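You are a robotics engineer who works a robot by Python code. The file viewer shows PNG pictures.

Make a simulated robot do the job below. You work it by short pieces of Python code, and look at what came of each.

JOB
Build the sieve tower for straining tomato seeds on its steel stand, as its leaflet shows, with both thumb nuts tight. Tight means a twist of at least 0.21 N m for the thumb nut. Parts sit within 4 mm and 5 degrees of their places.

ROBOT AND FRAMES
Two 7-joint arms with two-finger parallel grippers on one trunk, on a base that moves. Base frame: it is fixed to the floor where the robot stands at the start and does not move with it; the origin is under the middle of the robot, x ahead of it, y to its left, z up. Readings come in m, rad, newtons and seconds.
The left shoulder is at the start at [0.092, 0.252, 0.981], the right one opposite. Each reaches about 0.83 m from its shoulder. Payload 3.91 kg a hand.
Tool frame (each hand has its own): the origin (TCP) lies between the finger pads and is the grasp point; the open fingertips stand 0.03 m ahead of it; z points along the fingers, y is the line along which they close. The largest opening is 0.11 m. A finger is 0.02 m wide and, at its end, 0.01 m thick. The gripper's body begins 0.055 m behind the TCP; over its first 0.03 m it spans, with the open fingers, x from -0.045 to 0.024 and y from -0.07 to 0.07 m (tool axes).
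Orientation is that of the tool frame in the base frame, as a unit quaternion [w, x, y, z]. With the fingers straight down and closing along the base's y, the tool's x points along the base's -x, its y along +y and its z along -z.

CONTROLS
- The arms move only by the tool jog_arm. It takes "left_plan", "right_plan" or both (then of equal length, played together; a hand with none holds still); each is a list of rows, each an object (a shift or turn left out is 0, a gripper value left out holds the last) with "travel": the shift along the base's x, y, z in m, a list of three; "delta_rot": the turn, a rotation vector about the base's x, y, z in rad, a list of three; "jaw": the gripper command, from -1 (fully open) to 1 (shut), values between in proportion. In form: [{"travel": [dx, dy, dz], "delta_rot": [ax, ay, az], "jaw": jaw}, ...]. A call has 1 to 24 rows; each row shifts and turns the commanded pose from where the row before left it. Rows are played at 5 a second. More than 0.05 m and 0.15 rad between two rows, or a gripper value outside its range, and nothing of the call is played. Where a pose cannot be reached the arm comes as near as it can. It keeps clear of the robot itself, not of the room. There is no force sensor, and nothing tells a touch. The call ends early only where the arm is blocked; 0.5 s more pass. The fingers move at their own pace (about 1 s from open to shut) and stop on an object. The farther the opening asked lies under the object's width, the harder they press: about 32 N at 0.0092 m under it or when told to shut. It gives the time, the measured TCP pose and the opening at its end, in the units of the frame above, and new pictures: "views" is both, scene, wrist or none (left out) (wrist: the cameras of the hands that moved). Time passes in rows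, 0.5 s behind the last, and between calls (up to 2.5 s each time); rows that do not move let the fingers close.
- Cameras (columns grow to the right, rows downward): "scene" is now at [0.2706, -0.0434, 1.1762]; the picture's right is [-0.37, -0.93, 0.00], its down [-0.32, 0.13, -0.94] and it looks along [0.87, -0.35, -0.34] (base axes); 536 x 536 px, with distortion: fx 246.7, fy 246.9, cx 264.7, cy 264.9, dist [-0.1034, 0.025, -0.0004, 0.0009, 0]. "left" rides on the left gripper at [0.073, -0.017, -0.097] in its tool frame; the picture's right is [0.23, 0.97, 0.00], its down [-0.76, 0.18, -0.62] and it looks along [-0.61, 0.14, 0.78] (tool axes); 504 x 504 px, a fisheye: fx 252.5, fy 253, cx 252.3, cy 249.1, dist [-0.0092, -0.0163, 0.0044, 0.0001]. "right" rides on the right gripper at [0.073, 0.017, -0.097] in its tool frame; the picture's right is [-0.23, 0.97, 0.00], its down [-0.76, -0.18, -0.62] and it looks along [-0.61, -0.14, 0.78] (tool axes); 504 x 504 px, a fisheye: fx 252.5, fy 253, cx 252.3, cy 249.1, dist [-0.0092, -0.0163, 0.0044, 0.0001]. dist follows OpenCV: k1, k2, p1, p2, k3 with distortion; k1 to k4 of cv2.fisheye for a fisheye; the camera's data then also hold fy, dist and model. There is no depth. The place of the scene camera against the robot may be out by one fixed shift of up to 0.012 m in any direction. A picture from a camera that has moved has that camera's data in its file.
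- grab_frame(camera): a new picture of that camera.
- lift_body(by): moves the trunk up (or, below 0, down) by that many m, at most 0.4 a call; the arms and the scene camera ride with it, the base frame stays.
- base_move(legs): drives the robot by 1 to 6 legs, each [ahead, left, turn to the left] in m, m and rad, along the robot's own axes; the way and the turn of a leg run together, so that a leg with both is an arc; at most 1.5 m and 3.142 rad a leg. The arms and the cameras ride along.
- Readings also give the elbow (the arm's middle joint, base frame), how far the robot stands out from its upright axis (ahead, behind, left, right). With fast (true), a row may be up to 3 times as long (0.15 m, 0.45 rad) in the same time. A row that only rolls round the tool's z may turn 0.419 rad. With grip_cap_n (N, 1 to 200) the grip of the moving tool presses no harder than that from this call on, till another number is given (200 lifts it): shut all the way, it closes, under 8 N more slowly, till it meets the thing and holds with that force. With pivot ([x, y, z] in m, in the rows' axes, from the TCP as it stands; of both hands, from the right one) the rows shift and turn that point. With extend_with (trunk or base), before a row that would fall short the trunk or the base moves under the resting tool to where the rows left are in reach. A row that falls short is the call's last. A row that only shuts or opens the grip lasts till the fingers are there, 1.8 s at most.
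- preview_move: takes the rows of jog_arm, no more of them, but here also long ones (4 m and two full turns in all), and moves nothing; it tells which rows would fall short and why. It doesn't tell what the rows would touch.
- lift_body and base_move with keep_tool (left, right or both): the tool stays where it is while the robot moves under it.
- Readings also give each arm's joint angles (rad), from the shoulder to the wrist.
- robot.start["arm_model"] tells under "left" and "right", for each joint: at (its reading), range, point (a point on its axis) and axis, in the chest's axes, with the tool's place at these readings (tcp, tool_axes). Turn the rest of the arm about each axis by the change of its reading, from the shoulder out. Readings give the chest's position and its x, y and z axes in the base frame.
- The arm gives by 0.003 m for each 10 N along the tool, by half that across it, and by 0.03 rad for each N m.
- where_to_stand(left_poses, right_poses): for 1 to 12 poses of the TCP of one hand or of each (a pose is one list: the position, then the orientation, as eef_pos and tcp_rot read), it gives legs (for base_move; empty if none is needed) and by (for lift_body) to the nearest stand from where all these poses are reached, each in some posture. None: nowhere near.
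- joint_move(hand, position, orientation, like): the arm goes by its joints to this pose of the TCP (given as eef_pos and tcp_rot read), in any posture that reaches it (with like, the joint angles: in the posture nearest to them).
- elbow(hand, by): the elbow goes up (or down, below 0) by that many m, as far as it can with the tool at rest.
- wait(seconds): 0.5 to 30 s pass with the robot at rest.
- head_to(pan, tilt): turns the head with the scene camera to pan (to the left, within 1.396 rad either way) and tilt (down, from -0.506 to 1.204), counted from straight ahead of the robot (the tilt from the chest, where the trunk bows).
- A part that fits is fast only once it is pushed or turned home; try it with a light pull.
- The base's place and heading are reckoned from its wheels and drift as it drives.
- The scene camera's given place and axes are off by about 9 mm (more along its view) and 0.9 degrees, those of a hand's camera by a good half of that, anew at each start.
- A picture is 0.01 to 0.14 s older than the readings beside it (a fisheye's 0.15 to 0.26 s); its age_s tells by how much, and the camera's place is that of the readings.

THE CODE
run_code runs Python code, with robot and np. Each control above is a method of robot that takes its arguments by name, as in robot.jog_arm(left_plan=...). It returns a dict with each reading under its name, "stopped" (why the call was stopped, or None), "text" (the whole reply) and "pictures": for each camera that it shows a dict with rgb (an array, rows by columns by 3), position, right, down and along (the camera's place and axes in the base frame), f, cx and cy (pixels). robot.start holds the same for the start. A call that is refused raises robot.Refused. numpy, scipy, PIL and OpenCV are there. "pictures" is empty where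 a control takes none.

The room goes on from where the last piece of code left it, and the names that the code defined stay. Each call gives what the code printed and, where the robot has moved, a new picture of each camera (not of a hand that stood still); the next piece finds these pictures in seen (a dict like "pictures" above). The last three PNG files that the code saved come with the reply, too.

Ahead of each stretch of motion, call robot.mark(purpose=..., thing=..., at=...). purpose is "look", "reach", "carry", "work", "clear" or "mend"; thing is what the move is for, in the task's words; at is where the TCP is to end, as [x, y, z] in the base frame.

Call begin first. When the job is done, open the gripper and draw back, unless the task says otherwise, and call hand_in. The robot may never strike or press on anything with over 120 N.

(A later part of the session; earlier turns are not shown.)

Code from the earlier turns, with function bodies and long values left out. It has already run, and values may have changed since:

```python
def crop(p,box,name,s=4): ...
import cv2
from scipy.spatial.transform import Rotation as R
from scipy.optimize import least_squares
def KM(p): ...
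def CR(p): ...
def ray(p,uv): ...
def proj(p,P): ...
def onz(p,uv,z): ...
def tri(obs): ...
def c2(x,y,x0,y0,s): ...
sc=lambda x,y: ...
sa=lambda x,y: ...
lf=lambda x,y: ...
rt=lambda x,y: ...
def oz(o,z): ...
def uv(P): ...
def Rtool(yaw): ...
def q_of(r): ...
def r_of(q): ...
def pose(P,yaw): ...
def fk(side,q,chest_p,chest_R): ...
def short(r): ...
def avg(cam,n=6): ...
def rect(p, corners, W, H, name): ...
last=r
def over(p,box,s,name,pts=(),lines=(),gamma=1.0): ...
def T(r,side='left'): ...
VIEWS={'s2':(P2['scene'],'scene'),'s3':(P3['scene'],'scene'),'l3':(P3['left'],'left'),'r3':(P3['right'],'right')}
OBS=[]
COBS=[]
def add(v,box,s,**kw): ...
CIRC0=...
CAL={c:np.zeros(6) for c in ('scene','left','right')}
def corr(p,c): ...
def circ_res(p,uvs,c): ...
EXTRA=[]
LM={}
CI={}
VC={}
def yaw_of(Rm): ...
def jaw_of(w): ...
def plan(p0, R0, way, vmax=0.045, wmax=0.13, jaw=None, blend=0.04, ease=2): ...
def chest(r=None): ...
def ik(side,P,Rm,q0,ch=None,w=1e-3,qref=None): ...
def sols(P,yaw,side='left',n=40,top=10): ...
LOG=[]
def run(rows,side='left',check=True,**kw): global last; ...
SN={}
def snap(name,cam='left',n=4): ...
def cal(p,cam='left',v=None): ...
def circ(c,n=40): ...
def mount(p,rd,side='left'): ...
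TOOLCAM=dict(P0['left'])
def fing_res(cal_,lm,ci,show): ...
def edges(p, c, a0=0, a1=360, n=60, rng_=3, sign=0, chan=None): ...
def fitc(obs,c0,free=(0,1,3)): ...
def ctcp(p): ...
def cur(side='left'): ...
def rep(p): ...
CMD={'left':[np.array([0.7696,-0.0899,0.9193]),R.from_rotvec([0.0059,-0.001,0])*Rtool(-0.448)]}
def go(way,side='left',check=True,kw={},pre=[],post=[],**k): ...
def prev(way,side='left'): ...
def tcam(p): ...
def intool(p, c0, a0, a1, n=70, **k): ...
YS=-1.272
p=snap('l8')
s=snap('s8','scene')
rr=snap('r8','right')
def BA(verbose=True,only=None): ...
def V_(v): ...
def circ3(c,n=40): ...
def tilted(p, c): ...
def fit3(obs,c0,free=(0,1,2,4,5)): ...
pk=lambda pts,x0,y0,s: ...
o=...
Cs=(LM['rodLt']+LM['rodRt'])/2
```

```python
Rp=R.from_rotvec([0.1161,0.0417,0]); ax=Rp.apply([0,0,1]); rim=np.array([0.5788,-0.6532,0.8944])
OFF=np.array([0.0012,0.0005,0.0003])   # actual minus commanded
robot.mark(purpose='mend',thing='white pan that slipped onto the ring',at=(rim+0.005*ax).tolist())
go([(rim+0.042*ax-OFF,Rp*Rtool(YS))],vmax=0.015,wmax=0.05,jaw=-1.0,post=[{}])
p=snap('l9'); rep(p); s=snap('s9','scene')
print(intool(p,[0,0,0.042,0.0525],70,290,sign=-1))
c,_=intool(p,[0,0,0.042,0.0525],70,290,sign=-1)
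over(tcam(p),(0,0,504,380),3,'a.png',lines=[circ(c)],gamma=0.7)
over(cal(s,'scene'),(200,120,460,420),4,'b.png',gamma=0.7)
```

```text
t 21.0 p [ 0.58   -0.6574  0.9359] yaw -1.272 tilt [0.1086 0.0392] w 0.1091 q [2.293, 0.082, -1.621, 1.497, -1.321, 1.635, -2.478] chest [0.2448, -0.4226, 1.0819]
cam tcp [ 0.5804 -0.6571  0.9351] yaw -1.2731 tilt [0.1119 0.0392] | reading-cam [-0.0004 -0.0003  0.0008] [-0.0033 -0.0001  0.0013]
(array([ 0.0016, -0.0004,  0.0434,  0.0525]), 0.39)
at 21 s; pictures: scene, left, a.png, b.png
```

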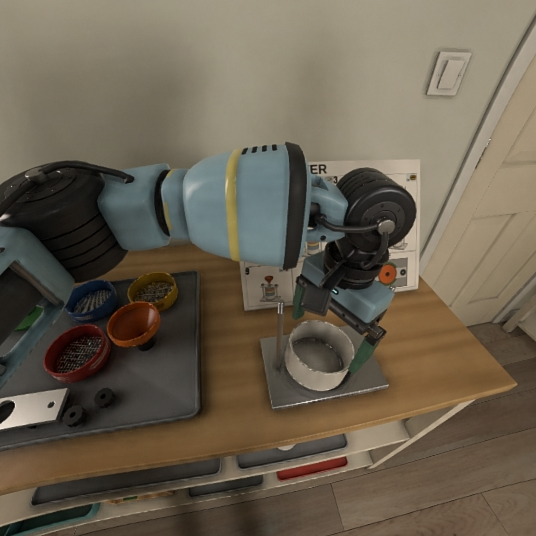

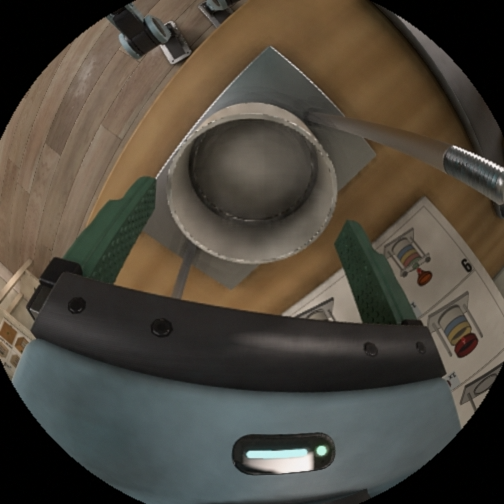

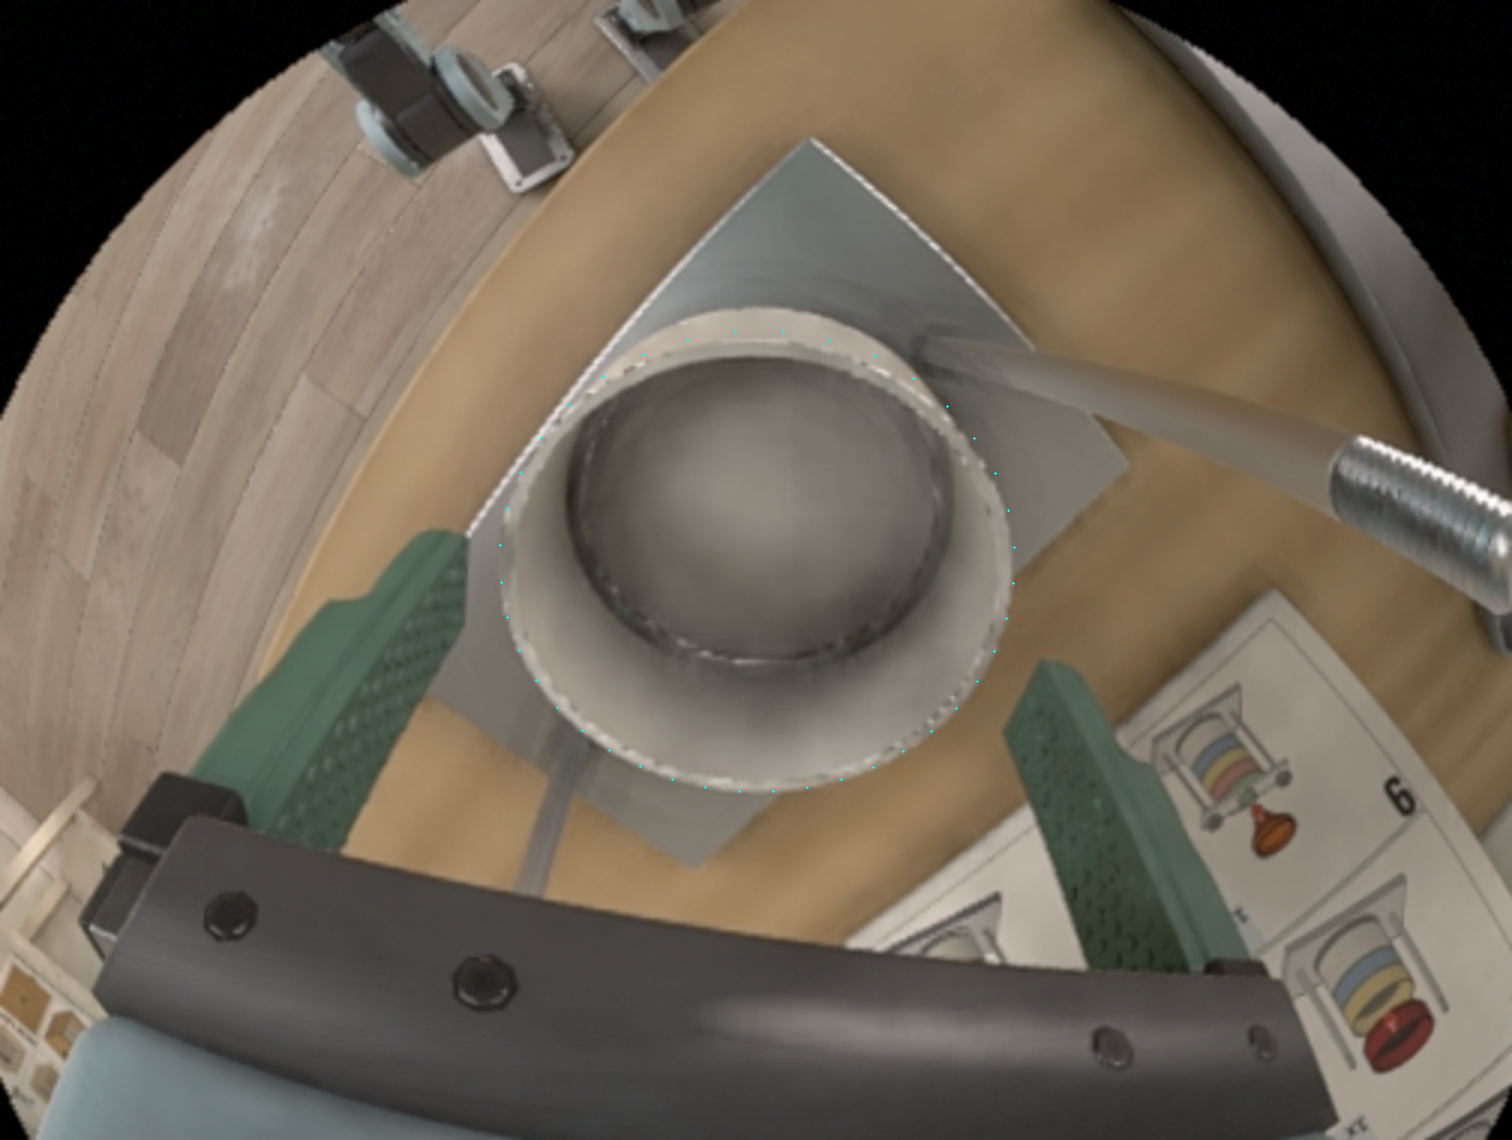

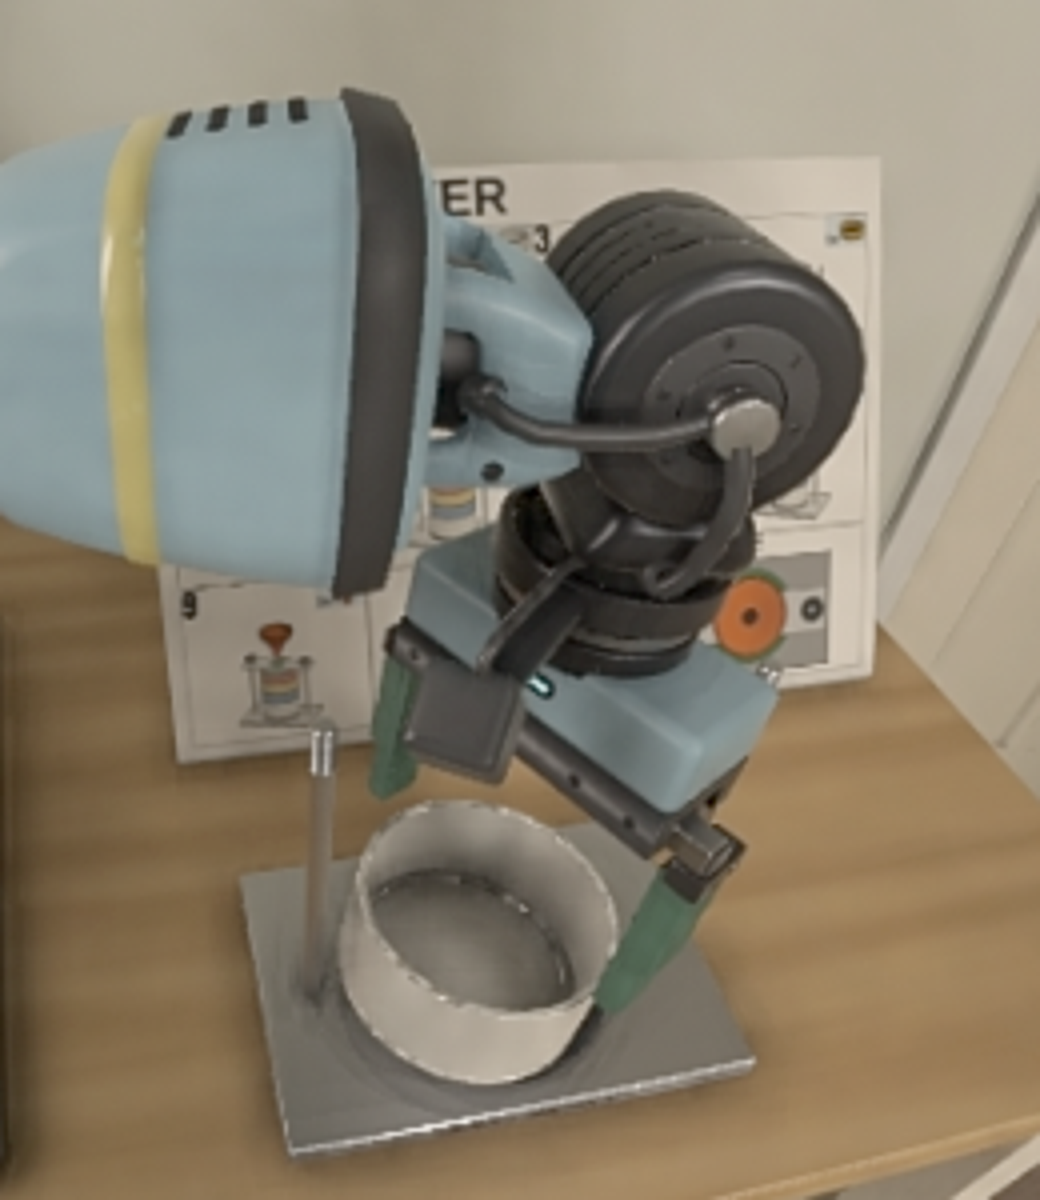

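```python
def intool2(p,c0,ro=0.0525,ri=0.0495,far=(95,265),near=(-50,50),sign=-1,chan=None,insign=1,free=(0,1,2),it=3):
    q=tcam(p); c=np.r_[c0[:3],ro,0,0]; free=list(free)
    for i in range(it):
        e1=edges(tilted(q,c),np.r_[c[:3],ro],*far,60,sign=sign,chan=chan,rng_=3); e2=edges(tilted(q,c),np.r_[c[:3],ri],*near,40,sign=insign,chan=chan,rng_=3)
        def f(x):
            d=c.copy(); d[free]=x; qq=tilted(q,d); return np.r_[circ_res(qq,e1,np.r_[d[:3],ro]),circ_res(qq,e2,np.r_[d[:3],ri])]
        s=least_squares(f,c[free],loss='soft_l1',f_scale=0.4,x_scale=1e-3); c[free]=s.x
    return c,round(float(np.sqrt((s.fun**2).mean())),2)
for k,z in(('l5',.041),('l7',.008),('l9',.043)):
    print(k,intool2(SN[k],[0,0,z]),intool2(SN[k],[0,0,z],free=(0,1,2,4,5)))
c,_=intool2(SN['l9'],[0,0,.043])
Rc=CMD['left'][1]; tgt=CMD['left'][0]+Rc.apply([c[0],c[1],c[2]-0.004]); print(tgt)
go([(tgt,Rc)],vmax=0.015,post=[{}])
run([{'jaw':1.0}]); p=snap('l10'); print(intool2(p,[0,0,.004],far=(120,240)))
go([(tgt+[0,0,0.016],Rtool(YS))],vmax=0.008,wmax=0.05)
p=snap('l11'); rep(p); print(intool2(p,[0,0,.004],far=(120,240)),intool2(p,[0,0,.004],far=(120,240),free=(0,1,2,4,5)))
```

```text
l5 (array([-0.0007, -0.0006,  0.0411,  0.0525,  0.    ,  0.    ]), 0.21) (array([-0.0007, -0.0004,  0.0412,  0.0525,  0.0081, -0.0018]), 0.18)
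l7 (array([0.0005, 0.    , 0.0068, 0.0525, 0.    , 0.    ]), 0.52) (array([ 0.0005,  0.0003,  0.007 ,  0.0525,  0.0102, -0.0057]), 0.53)
l9 (array([-0.0003, -0.0004,  0.0453,  0.0525,  0.    ,  0.    ]), 0.54) (array([ 0.0001, -0.0007,  0.0434,  0.0525, -0.0153,  0.0374]), 0.26)
[ 0.5774 -0.6542  0.8948]
t 22.3 p [ 0.577  -0.655   0.8937] yaw -1.272 tilt [0.1086 0.0392] w 0.1091 q [2.229, 0.091, -1.665, 1.532, -1.384, 1.578, -2.459] chest [0.2449, -0.4226, 1.0819]
t 23.3 p [ 0.5774 -0.655   0.8934] yaw -1.275 tilt [0.1131 0.0383] w 0.1035 q [2.229, 0.091, -1.665, 1.531, -1.384, 1.58, -2.461] chest [0.2449, -0.4226, 1.0819]
(array([ 0.0014, -0.0016,  0.0001,  0.0525,  0.    ,  0.    ]), 1.29)
t 24.8 p [ 0.5783 -0.6545  0.9105] yaw -1.271 tilt [ 0.0044 -0.0008] w 0.1035 q [2.255, 0.14, -1.639, 1.628, -1.44, 1.518, -2.407] chest [0.245, -0.4227, 1.0819]
cam tcp [ 0.5764 -0.6554  0.9099] yaw -1.2740 tilt [ 0.0059 -0.001 ] | reading-cam [0.0019 0.0009 0.0006] [-0.0015  0.0002  0.0025]
(array([-0.0009,  0.0001,  0.0014,  0.0525,  0.    ,  0.    ]), 1.4) (array([ 0.0001,  0.0003,  0.0053,  0.0525, -0.0189, -0.0763]), 1.4)
at 25 s; pictures: scene, left
```

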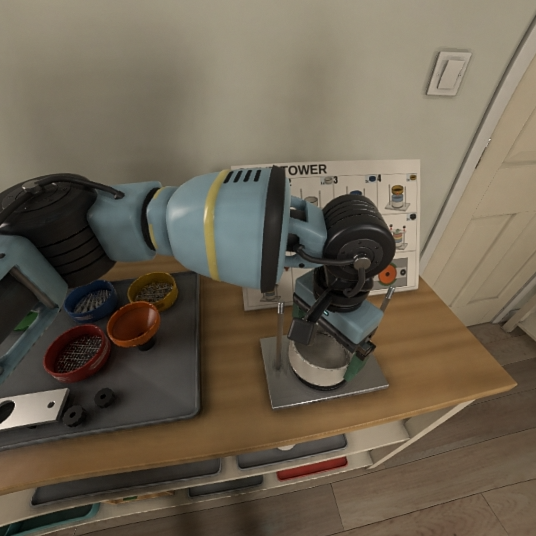

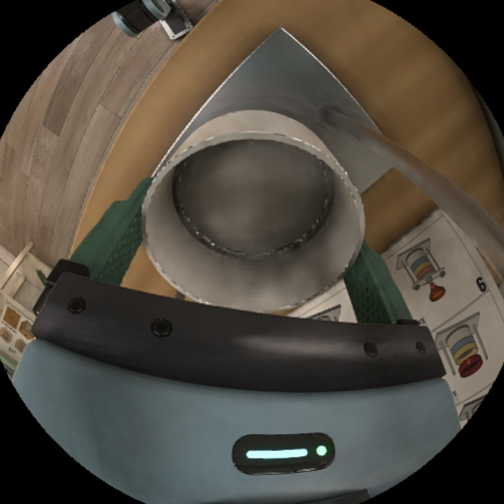

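```python
last=robot.wait(seconds=4); print(last['left_grip_width'])
p=snap('l12')
def flow(a,b,pts,w=9):
    g=lambda p:cv2.cvtColor(p['rgb'],cv2.COLOR_RGB2GRAY)
    n,st,_=cv2.calcOpticalFlowPyrLK(g(a),g(b),np.float32(pts).reshape(-1,1,2),None,winSize=(2*w+1,2*w+1),maxLevel=1); return (n[:,0]-np.float32(pts)).round(2).tolist()
pts=[(255,112),(255,137),(142,225),(364,228),(255,255),(180,200)]
print(flow(SN['l10'],SN['l11'],pts)); print(flow(SN['l11'],SN['l12'],pts))
c=intool2(p,[0,0,0.001],far=(120,240),free=(0,1,2,4,5),it=5); print(c)
over(tcam(p),(100,80,400,340),5,'a.png',lines=[circ3(c[0])],gamma=0.7)
over(SN['l10'],(100,80,400,340),5,'b.png',gamma=0.7)
```

```text
0.1035
[[7.110000133514404, 0.27000001072883606], [-4.199999809265137, 0.2800000011920929], [-0.5299999713897705, 0.23999999463558197], [-0.27000001072883606, 3.6600000858306885], [276.8900146484375, -15.600000381469727], [0.20000000298023224, -0.30000001192092896]]
[[-0.3100000023841858, 0.05000000074505806], [0.28999999165534973, -0.019999999552965164], [-0.009999999776482582, 0.009999999776482582], [-0.03999999910593033, -0.8500000238418579], [-0.4399999976158142, -0.11999999731779099], [-0.03999999910593033, -0.15000000596046448]]
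(array([-0.0001, -0.0002, -0.0007,  0.0525,  0.0231,  0.0465]), 1.0)
at 29 s; pictures: scene, a.png, b.png
```

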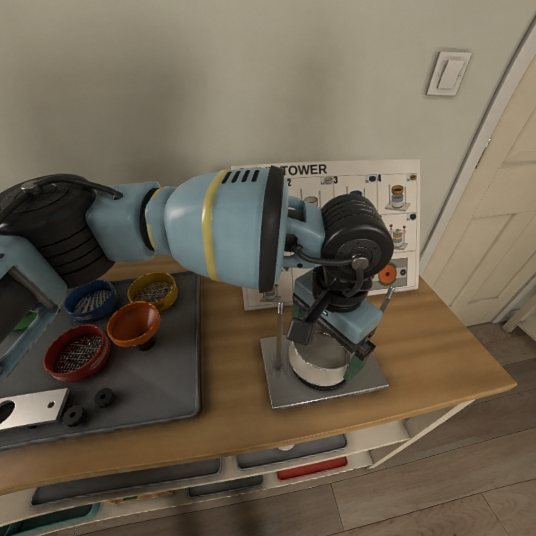

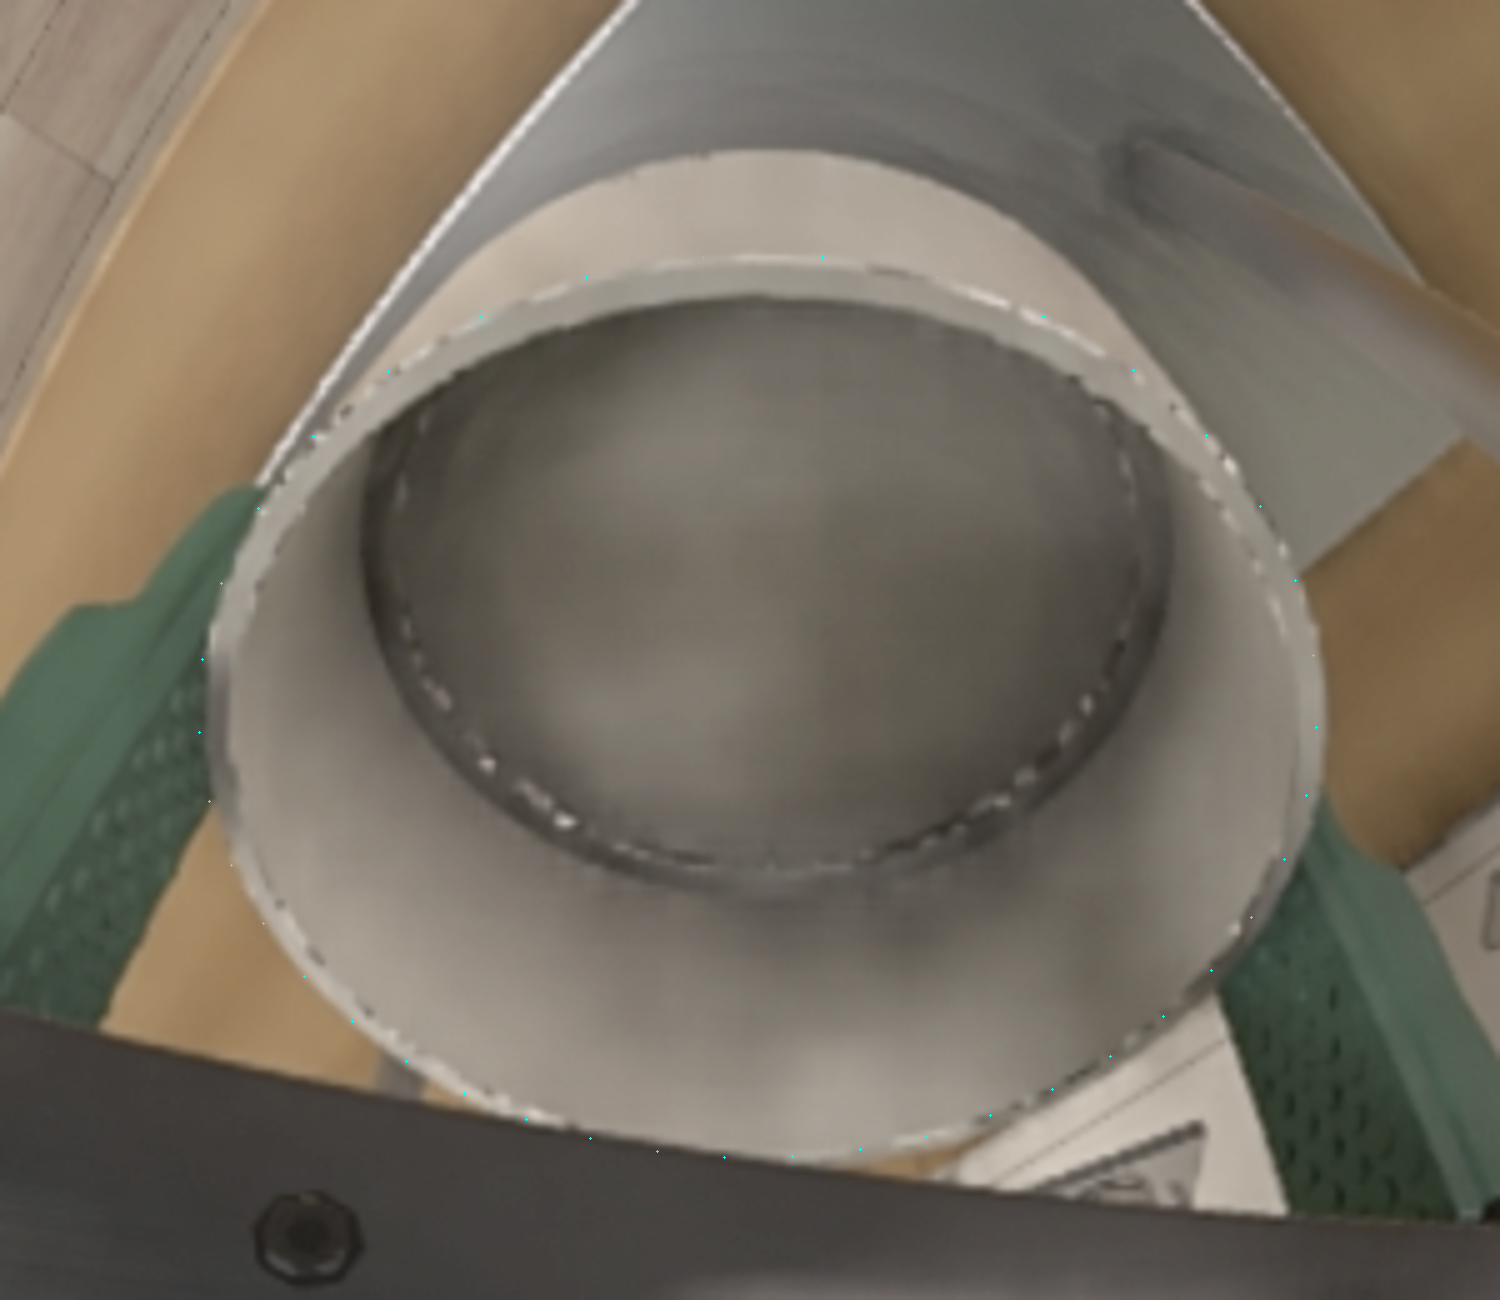

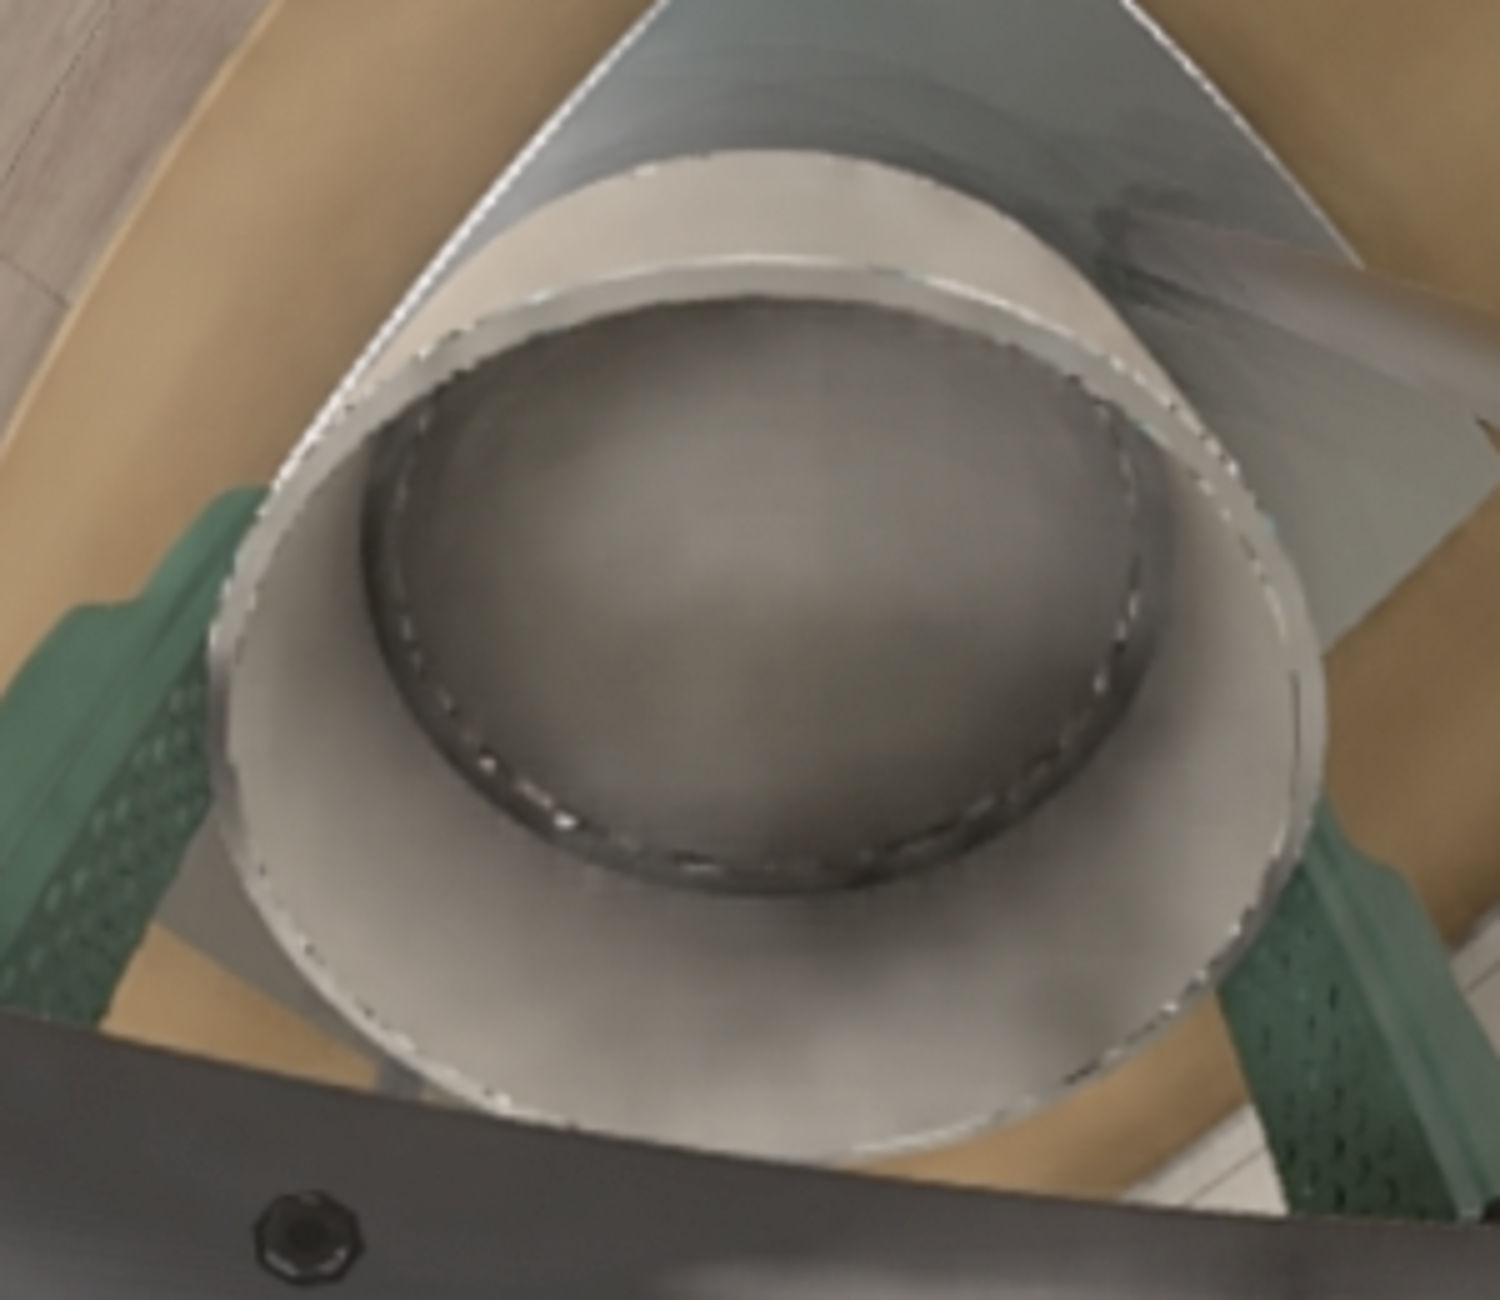

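```python
q=tcam(SN['l12'])
rimp=pk([(207,700),(222,585),(320,428),(480,315),(620,268),(770,256),(930,278),(1100,350),(1230,462),(1310,620),(1327,720),(1290,865),(1180,1010),(1000,1115),(850,1162),(440,1090),(300,965),(225,820)],100,80,5)
c,_=fit3([(q,rimp)],[0,0,0.002,0.0525,0,0]); print(c,_)
bot=pk([(450,283),(560,200),(660,162),(770,149),(860,157),(950,185),(1070,265)],100,80,5)
for h in(0.048,0.052,0.056):
    cb=c.copy(); cb[:3]+=R.from_rotvec([c[4],c[5],0]).apply([0,0,h]); print(h,circ_res(tilted(q,cb),bot,cb[:4]).round(1))
flo=pk([(361,550),(385,680),(470,795),(600,865),(770,897),(930,872),(1060,800),(1145,690),(1175,550)],100,80,5)
print(fit3([(q,flo)],[0,0,0.052,0.0495,c[4],c[5]],free=(0,1,2)))
over(cal(SN['l12']),(140,10,440,220),5,'a.png',pts=list(LM.values())+[[*LM['rodLt'][:2],.83]],gamma=0.7)
s=snap('s12','scene'); over(cal(s,'scene'),(255,280,405,415),9,'b.png',pts=list(LM.values()),lines=[circ([*Cs[:2],.836,.055])],gamma=0.7)
```

```text
[-0.0001 -0.0002 -0.001   0.0525  0.0017  0.0435] 0.73
0.048 [-1.6 -1.2 -0.8 -0.5 -0.1  0.  -0.2]
0.052 [-1.7 -2.  -1.9 -1.7 -1.2 -0.9 -0.4]
0.056 [-1.7 -2.7 -2.8 -2.8 -2.2 -1.7 -0.6]
(array([0.0015, 0.0003, 0.0421, 0.0495, 0.0017, 0.0435]), 0.66)
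at 29 s; pictures: a.png, b.png
```

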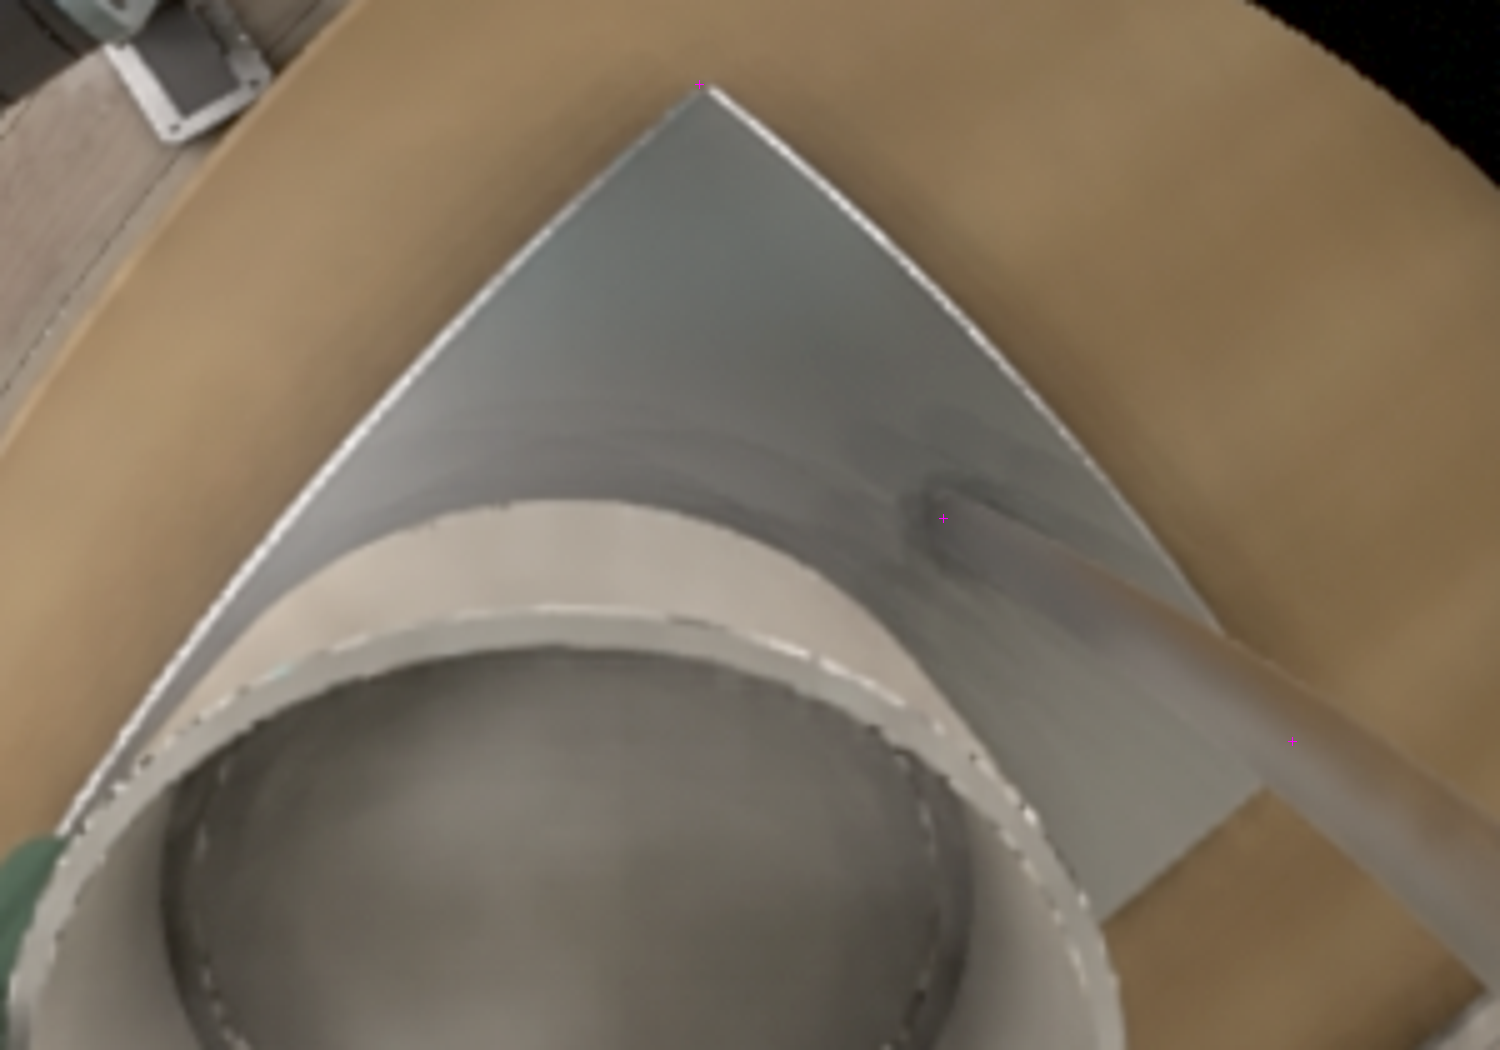

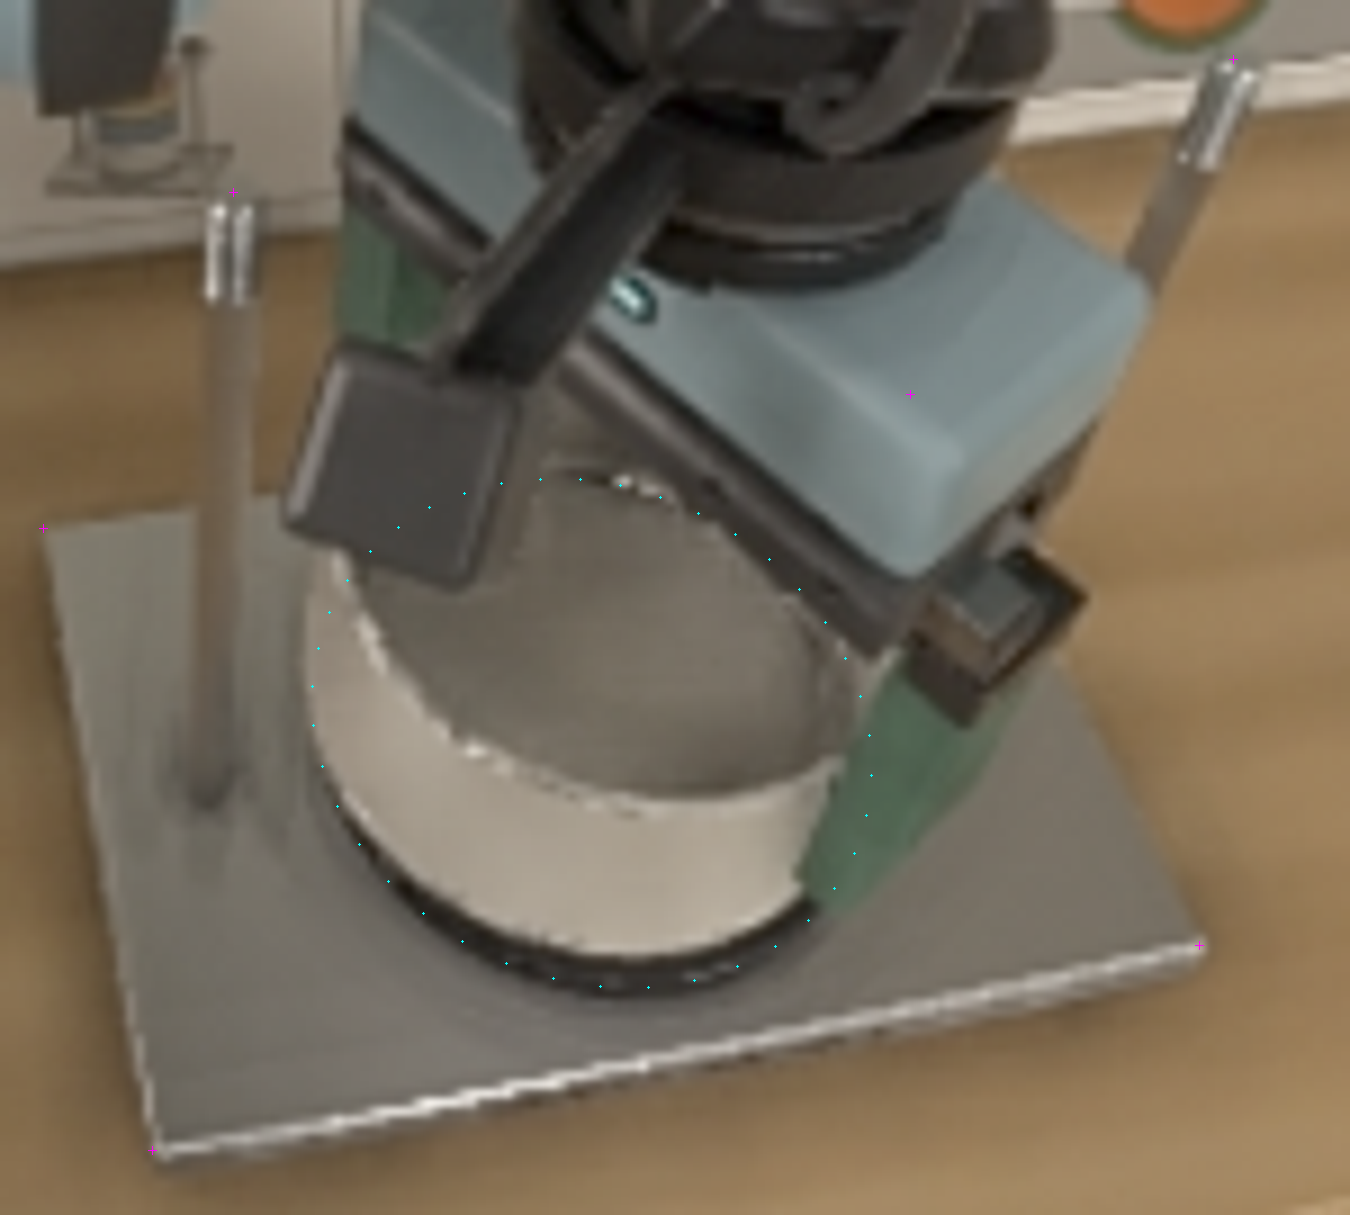

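```python
def refine(p,cam,pts=(),circs=(),lines=(),sp=0.001,sr=0.0015,sig=0.35):
    # view pose against known points [(X,uv)], circles [(c,uvs)], lines [(A,B,uvs)]
    def f(x):
        q=corr(p,CAL[cam]+x); r=[x/np.array([sp]*3+[sr]*3)]
        for X,u in pts: r.append((proj(q,X)[0]-u)/sig)
        for c,u in circs: r.append(circ_res(q,u,c)/sig*min(1,np.sqrt(8/len(u))))
        for A,B,u in lines:
            n=np.cross(np.array(A)-q['position'],np.array(B)-q['position']); n/=np.linalg.norm(n); r.append(ray(q,u)@n*p['f']/sig*min(1,np.sqrt(4/len(u))))
        return np.concatenate(r)
    s=least_squares(f,np.zeros(6),x_scale=1e-3,loss='soft_l1',f_scale=2); print('refine',s.x,'rms',np.sqrt((s.fun[6:]**2).mean()).round(2)*sig)
    return corr(p,CAL[cam]+s.x)
def toolpose(q):
    tc=corr(TOOLCAM,CAL['left']); Rt=CR(q)@CR(tc).T; return q['position']-Rt@tc['position'],R.from_matrix(Rt)
rb=np.r_[LM['rodLt'][:2],0.83]
q=refine(SN['l12'],'left',pts=[(LM['stFL'],c2(707,86,140,10,5))],lines=[(LM['stFL'],LM['stFR'],pk([(500,278),(350,440),(200,635),(100,778)],140,10,5)),(LM['stFL'],LM['stBL'],pk([(850,207),(1000,355),(1150,535)],140,10,5)),(LM['stBL'],LM['stBR'],pk([(1250,800),(1120,905)],140,10,5)),(rb,LM['rodLt'],pk([(1100,610),(1300,728),(1480,888)],140,10,5))])
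t,Rt=toolpose(q); print(t,(Rt*Rtool(YS).inv()).as_rotvec(),'cmd',CMD['left'][0])
cp_=np.array(last['chest position']); print('fk',fk('left',last['left_joint angles'],*chest())[0])
for L in LOG: print(np.array(L['left_eef_pos'])-fk('left',L['left_joint angles'],*chest(L))[0])
```

```text
refine [-0.0007 -0.0015  0.0012  0.0004 -0.0011  0.0001] rms 0.735
[ 0.5769 -0.6549  0.9084] [-0.001   0.0016 -0.002 ] cmd [ 0.5774 -0.6542  0.9108]
fk [ 0.578  -0.6553  0.9095]
[ 0.0013 -0.0002  0.0007]
[-0.0008 -0.0004  0.001 ]
[-0.0002 -0.0005  0.0005]
[ 0.0003 -0.0013  0.0011]
[-0.      0.0008 -0.0008]
[0.0001 0.0008 0.0001]
[-0.0013 -0.0007 -0.0002]
[-0.0014 -0.0009 -0.0006]
[0.0001 0.0008 0.0008]
at 29 s; pictures: none, as the robot has not moved
```

```python
OFF=np.array([0.0,-0.0005,-0.0008])
def est(p=None):
    a=[np.array(last['left_eef_pos']),fk('left',last['left_joint angles'],*chest())[0]]
    if p is not None: a.append(ctcp(p)[0])
    m=np.mean(a,0); print('est',m,'est-cmd',m-CMD['left'][0]); return m
Rl=Rtool(YS)*R.from_rotvec([0,-0.0435,0])
robot.mark(purpose='mend',thing='white pan into the ring of the stand',at=[*Cs[:2],0.885])
go([(np.r_[Cs[:2],0.902]-OFF,Rl),(np.r_[Cs[:2],0.8865]-OFF,Rl)],vmax=0.005,wmax=0.03,blend=0.002)
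p=snap('l13'); est(p); s=snap('s13','scene')
print(flow(SN['l12'],SN['l13'],[(142,225),(180,200),(212,244),(255,137)]))
over(cal(s,'scene'),(255,280,405,415),9,'b.png',lines=[circ([*Cs[:2],.8385,.0525])],gamma=0.7)
over(cal(snap('r13','right'),'right'),(355,125,495,245),10,'c.png',lines=[circ([*Cs[:2],.8385,.0525])],gamma=0.7)
over(cal(p),(100,20,440,340),4,'a.png',pts=list(LM.values())+[rb],gamma=0.7)
```

```text
t 30.6 p [ 0.5816 -0.6616  0.8864] yaw -1.274 tilt [-0.0403 -0.0075] w 0.1035 q [2.215, 0.147, -1.662, 1.632, -1.508, 1.456, -2.407] chest [0.2449, -0.4226, 1.0819]
est [ 0.5827 -0.6619  0.8869] est-cmd [ 0.0015  0.     -0.0004]
[[-0.3400000035762787, -0.10999999940395355], [-0.3199999928474426, -1.059999942779541], [0.10999999940395355, 0.07999999821186066], [-1.9299999475479126, 0.47999998927116394]]
at 31 s; pictures: scene, left, b.png, c.png, a.png
```

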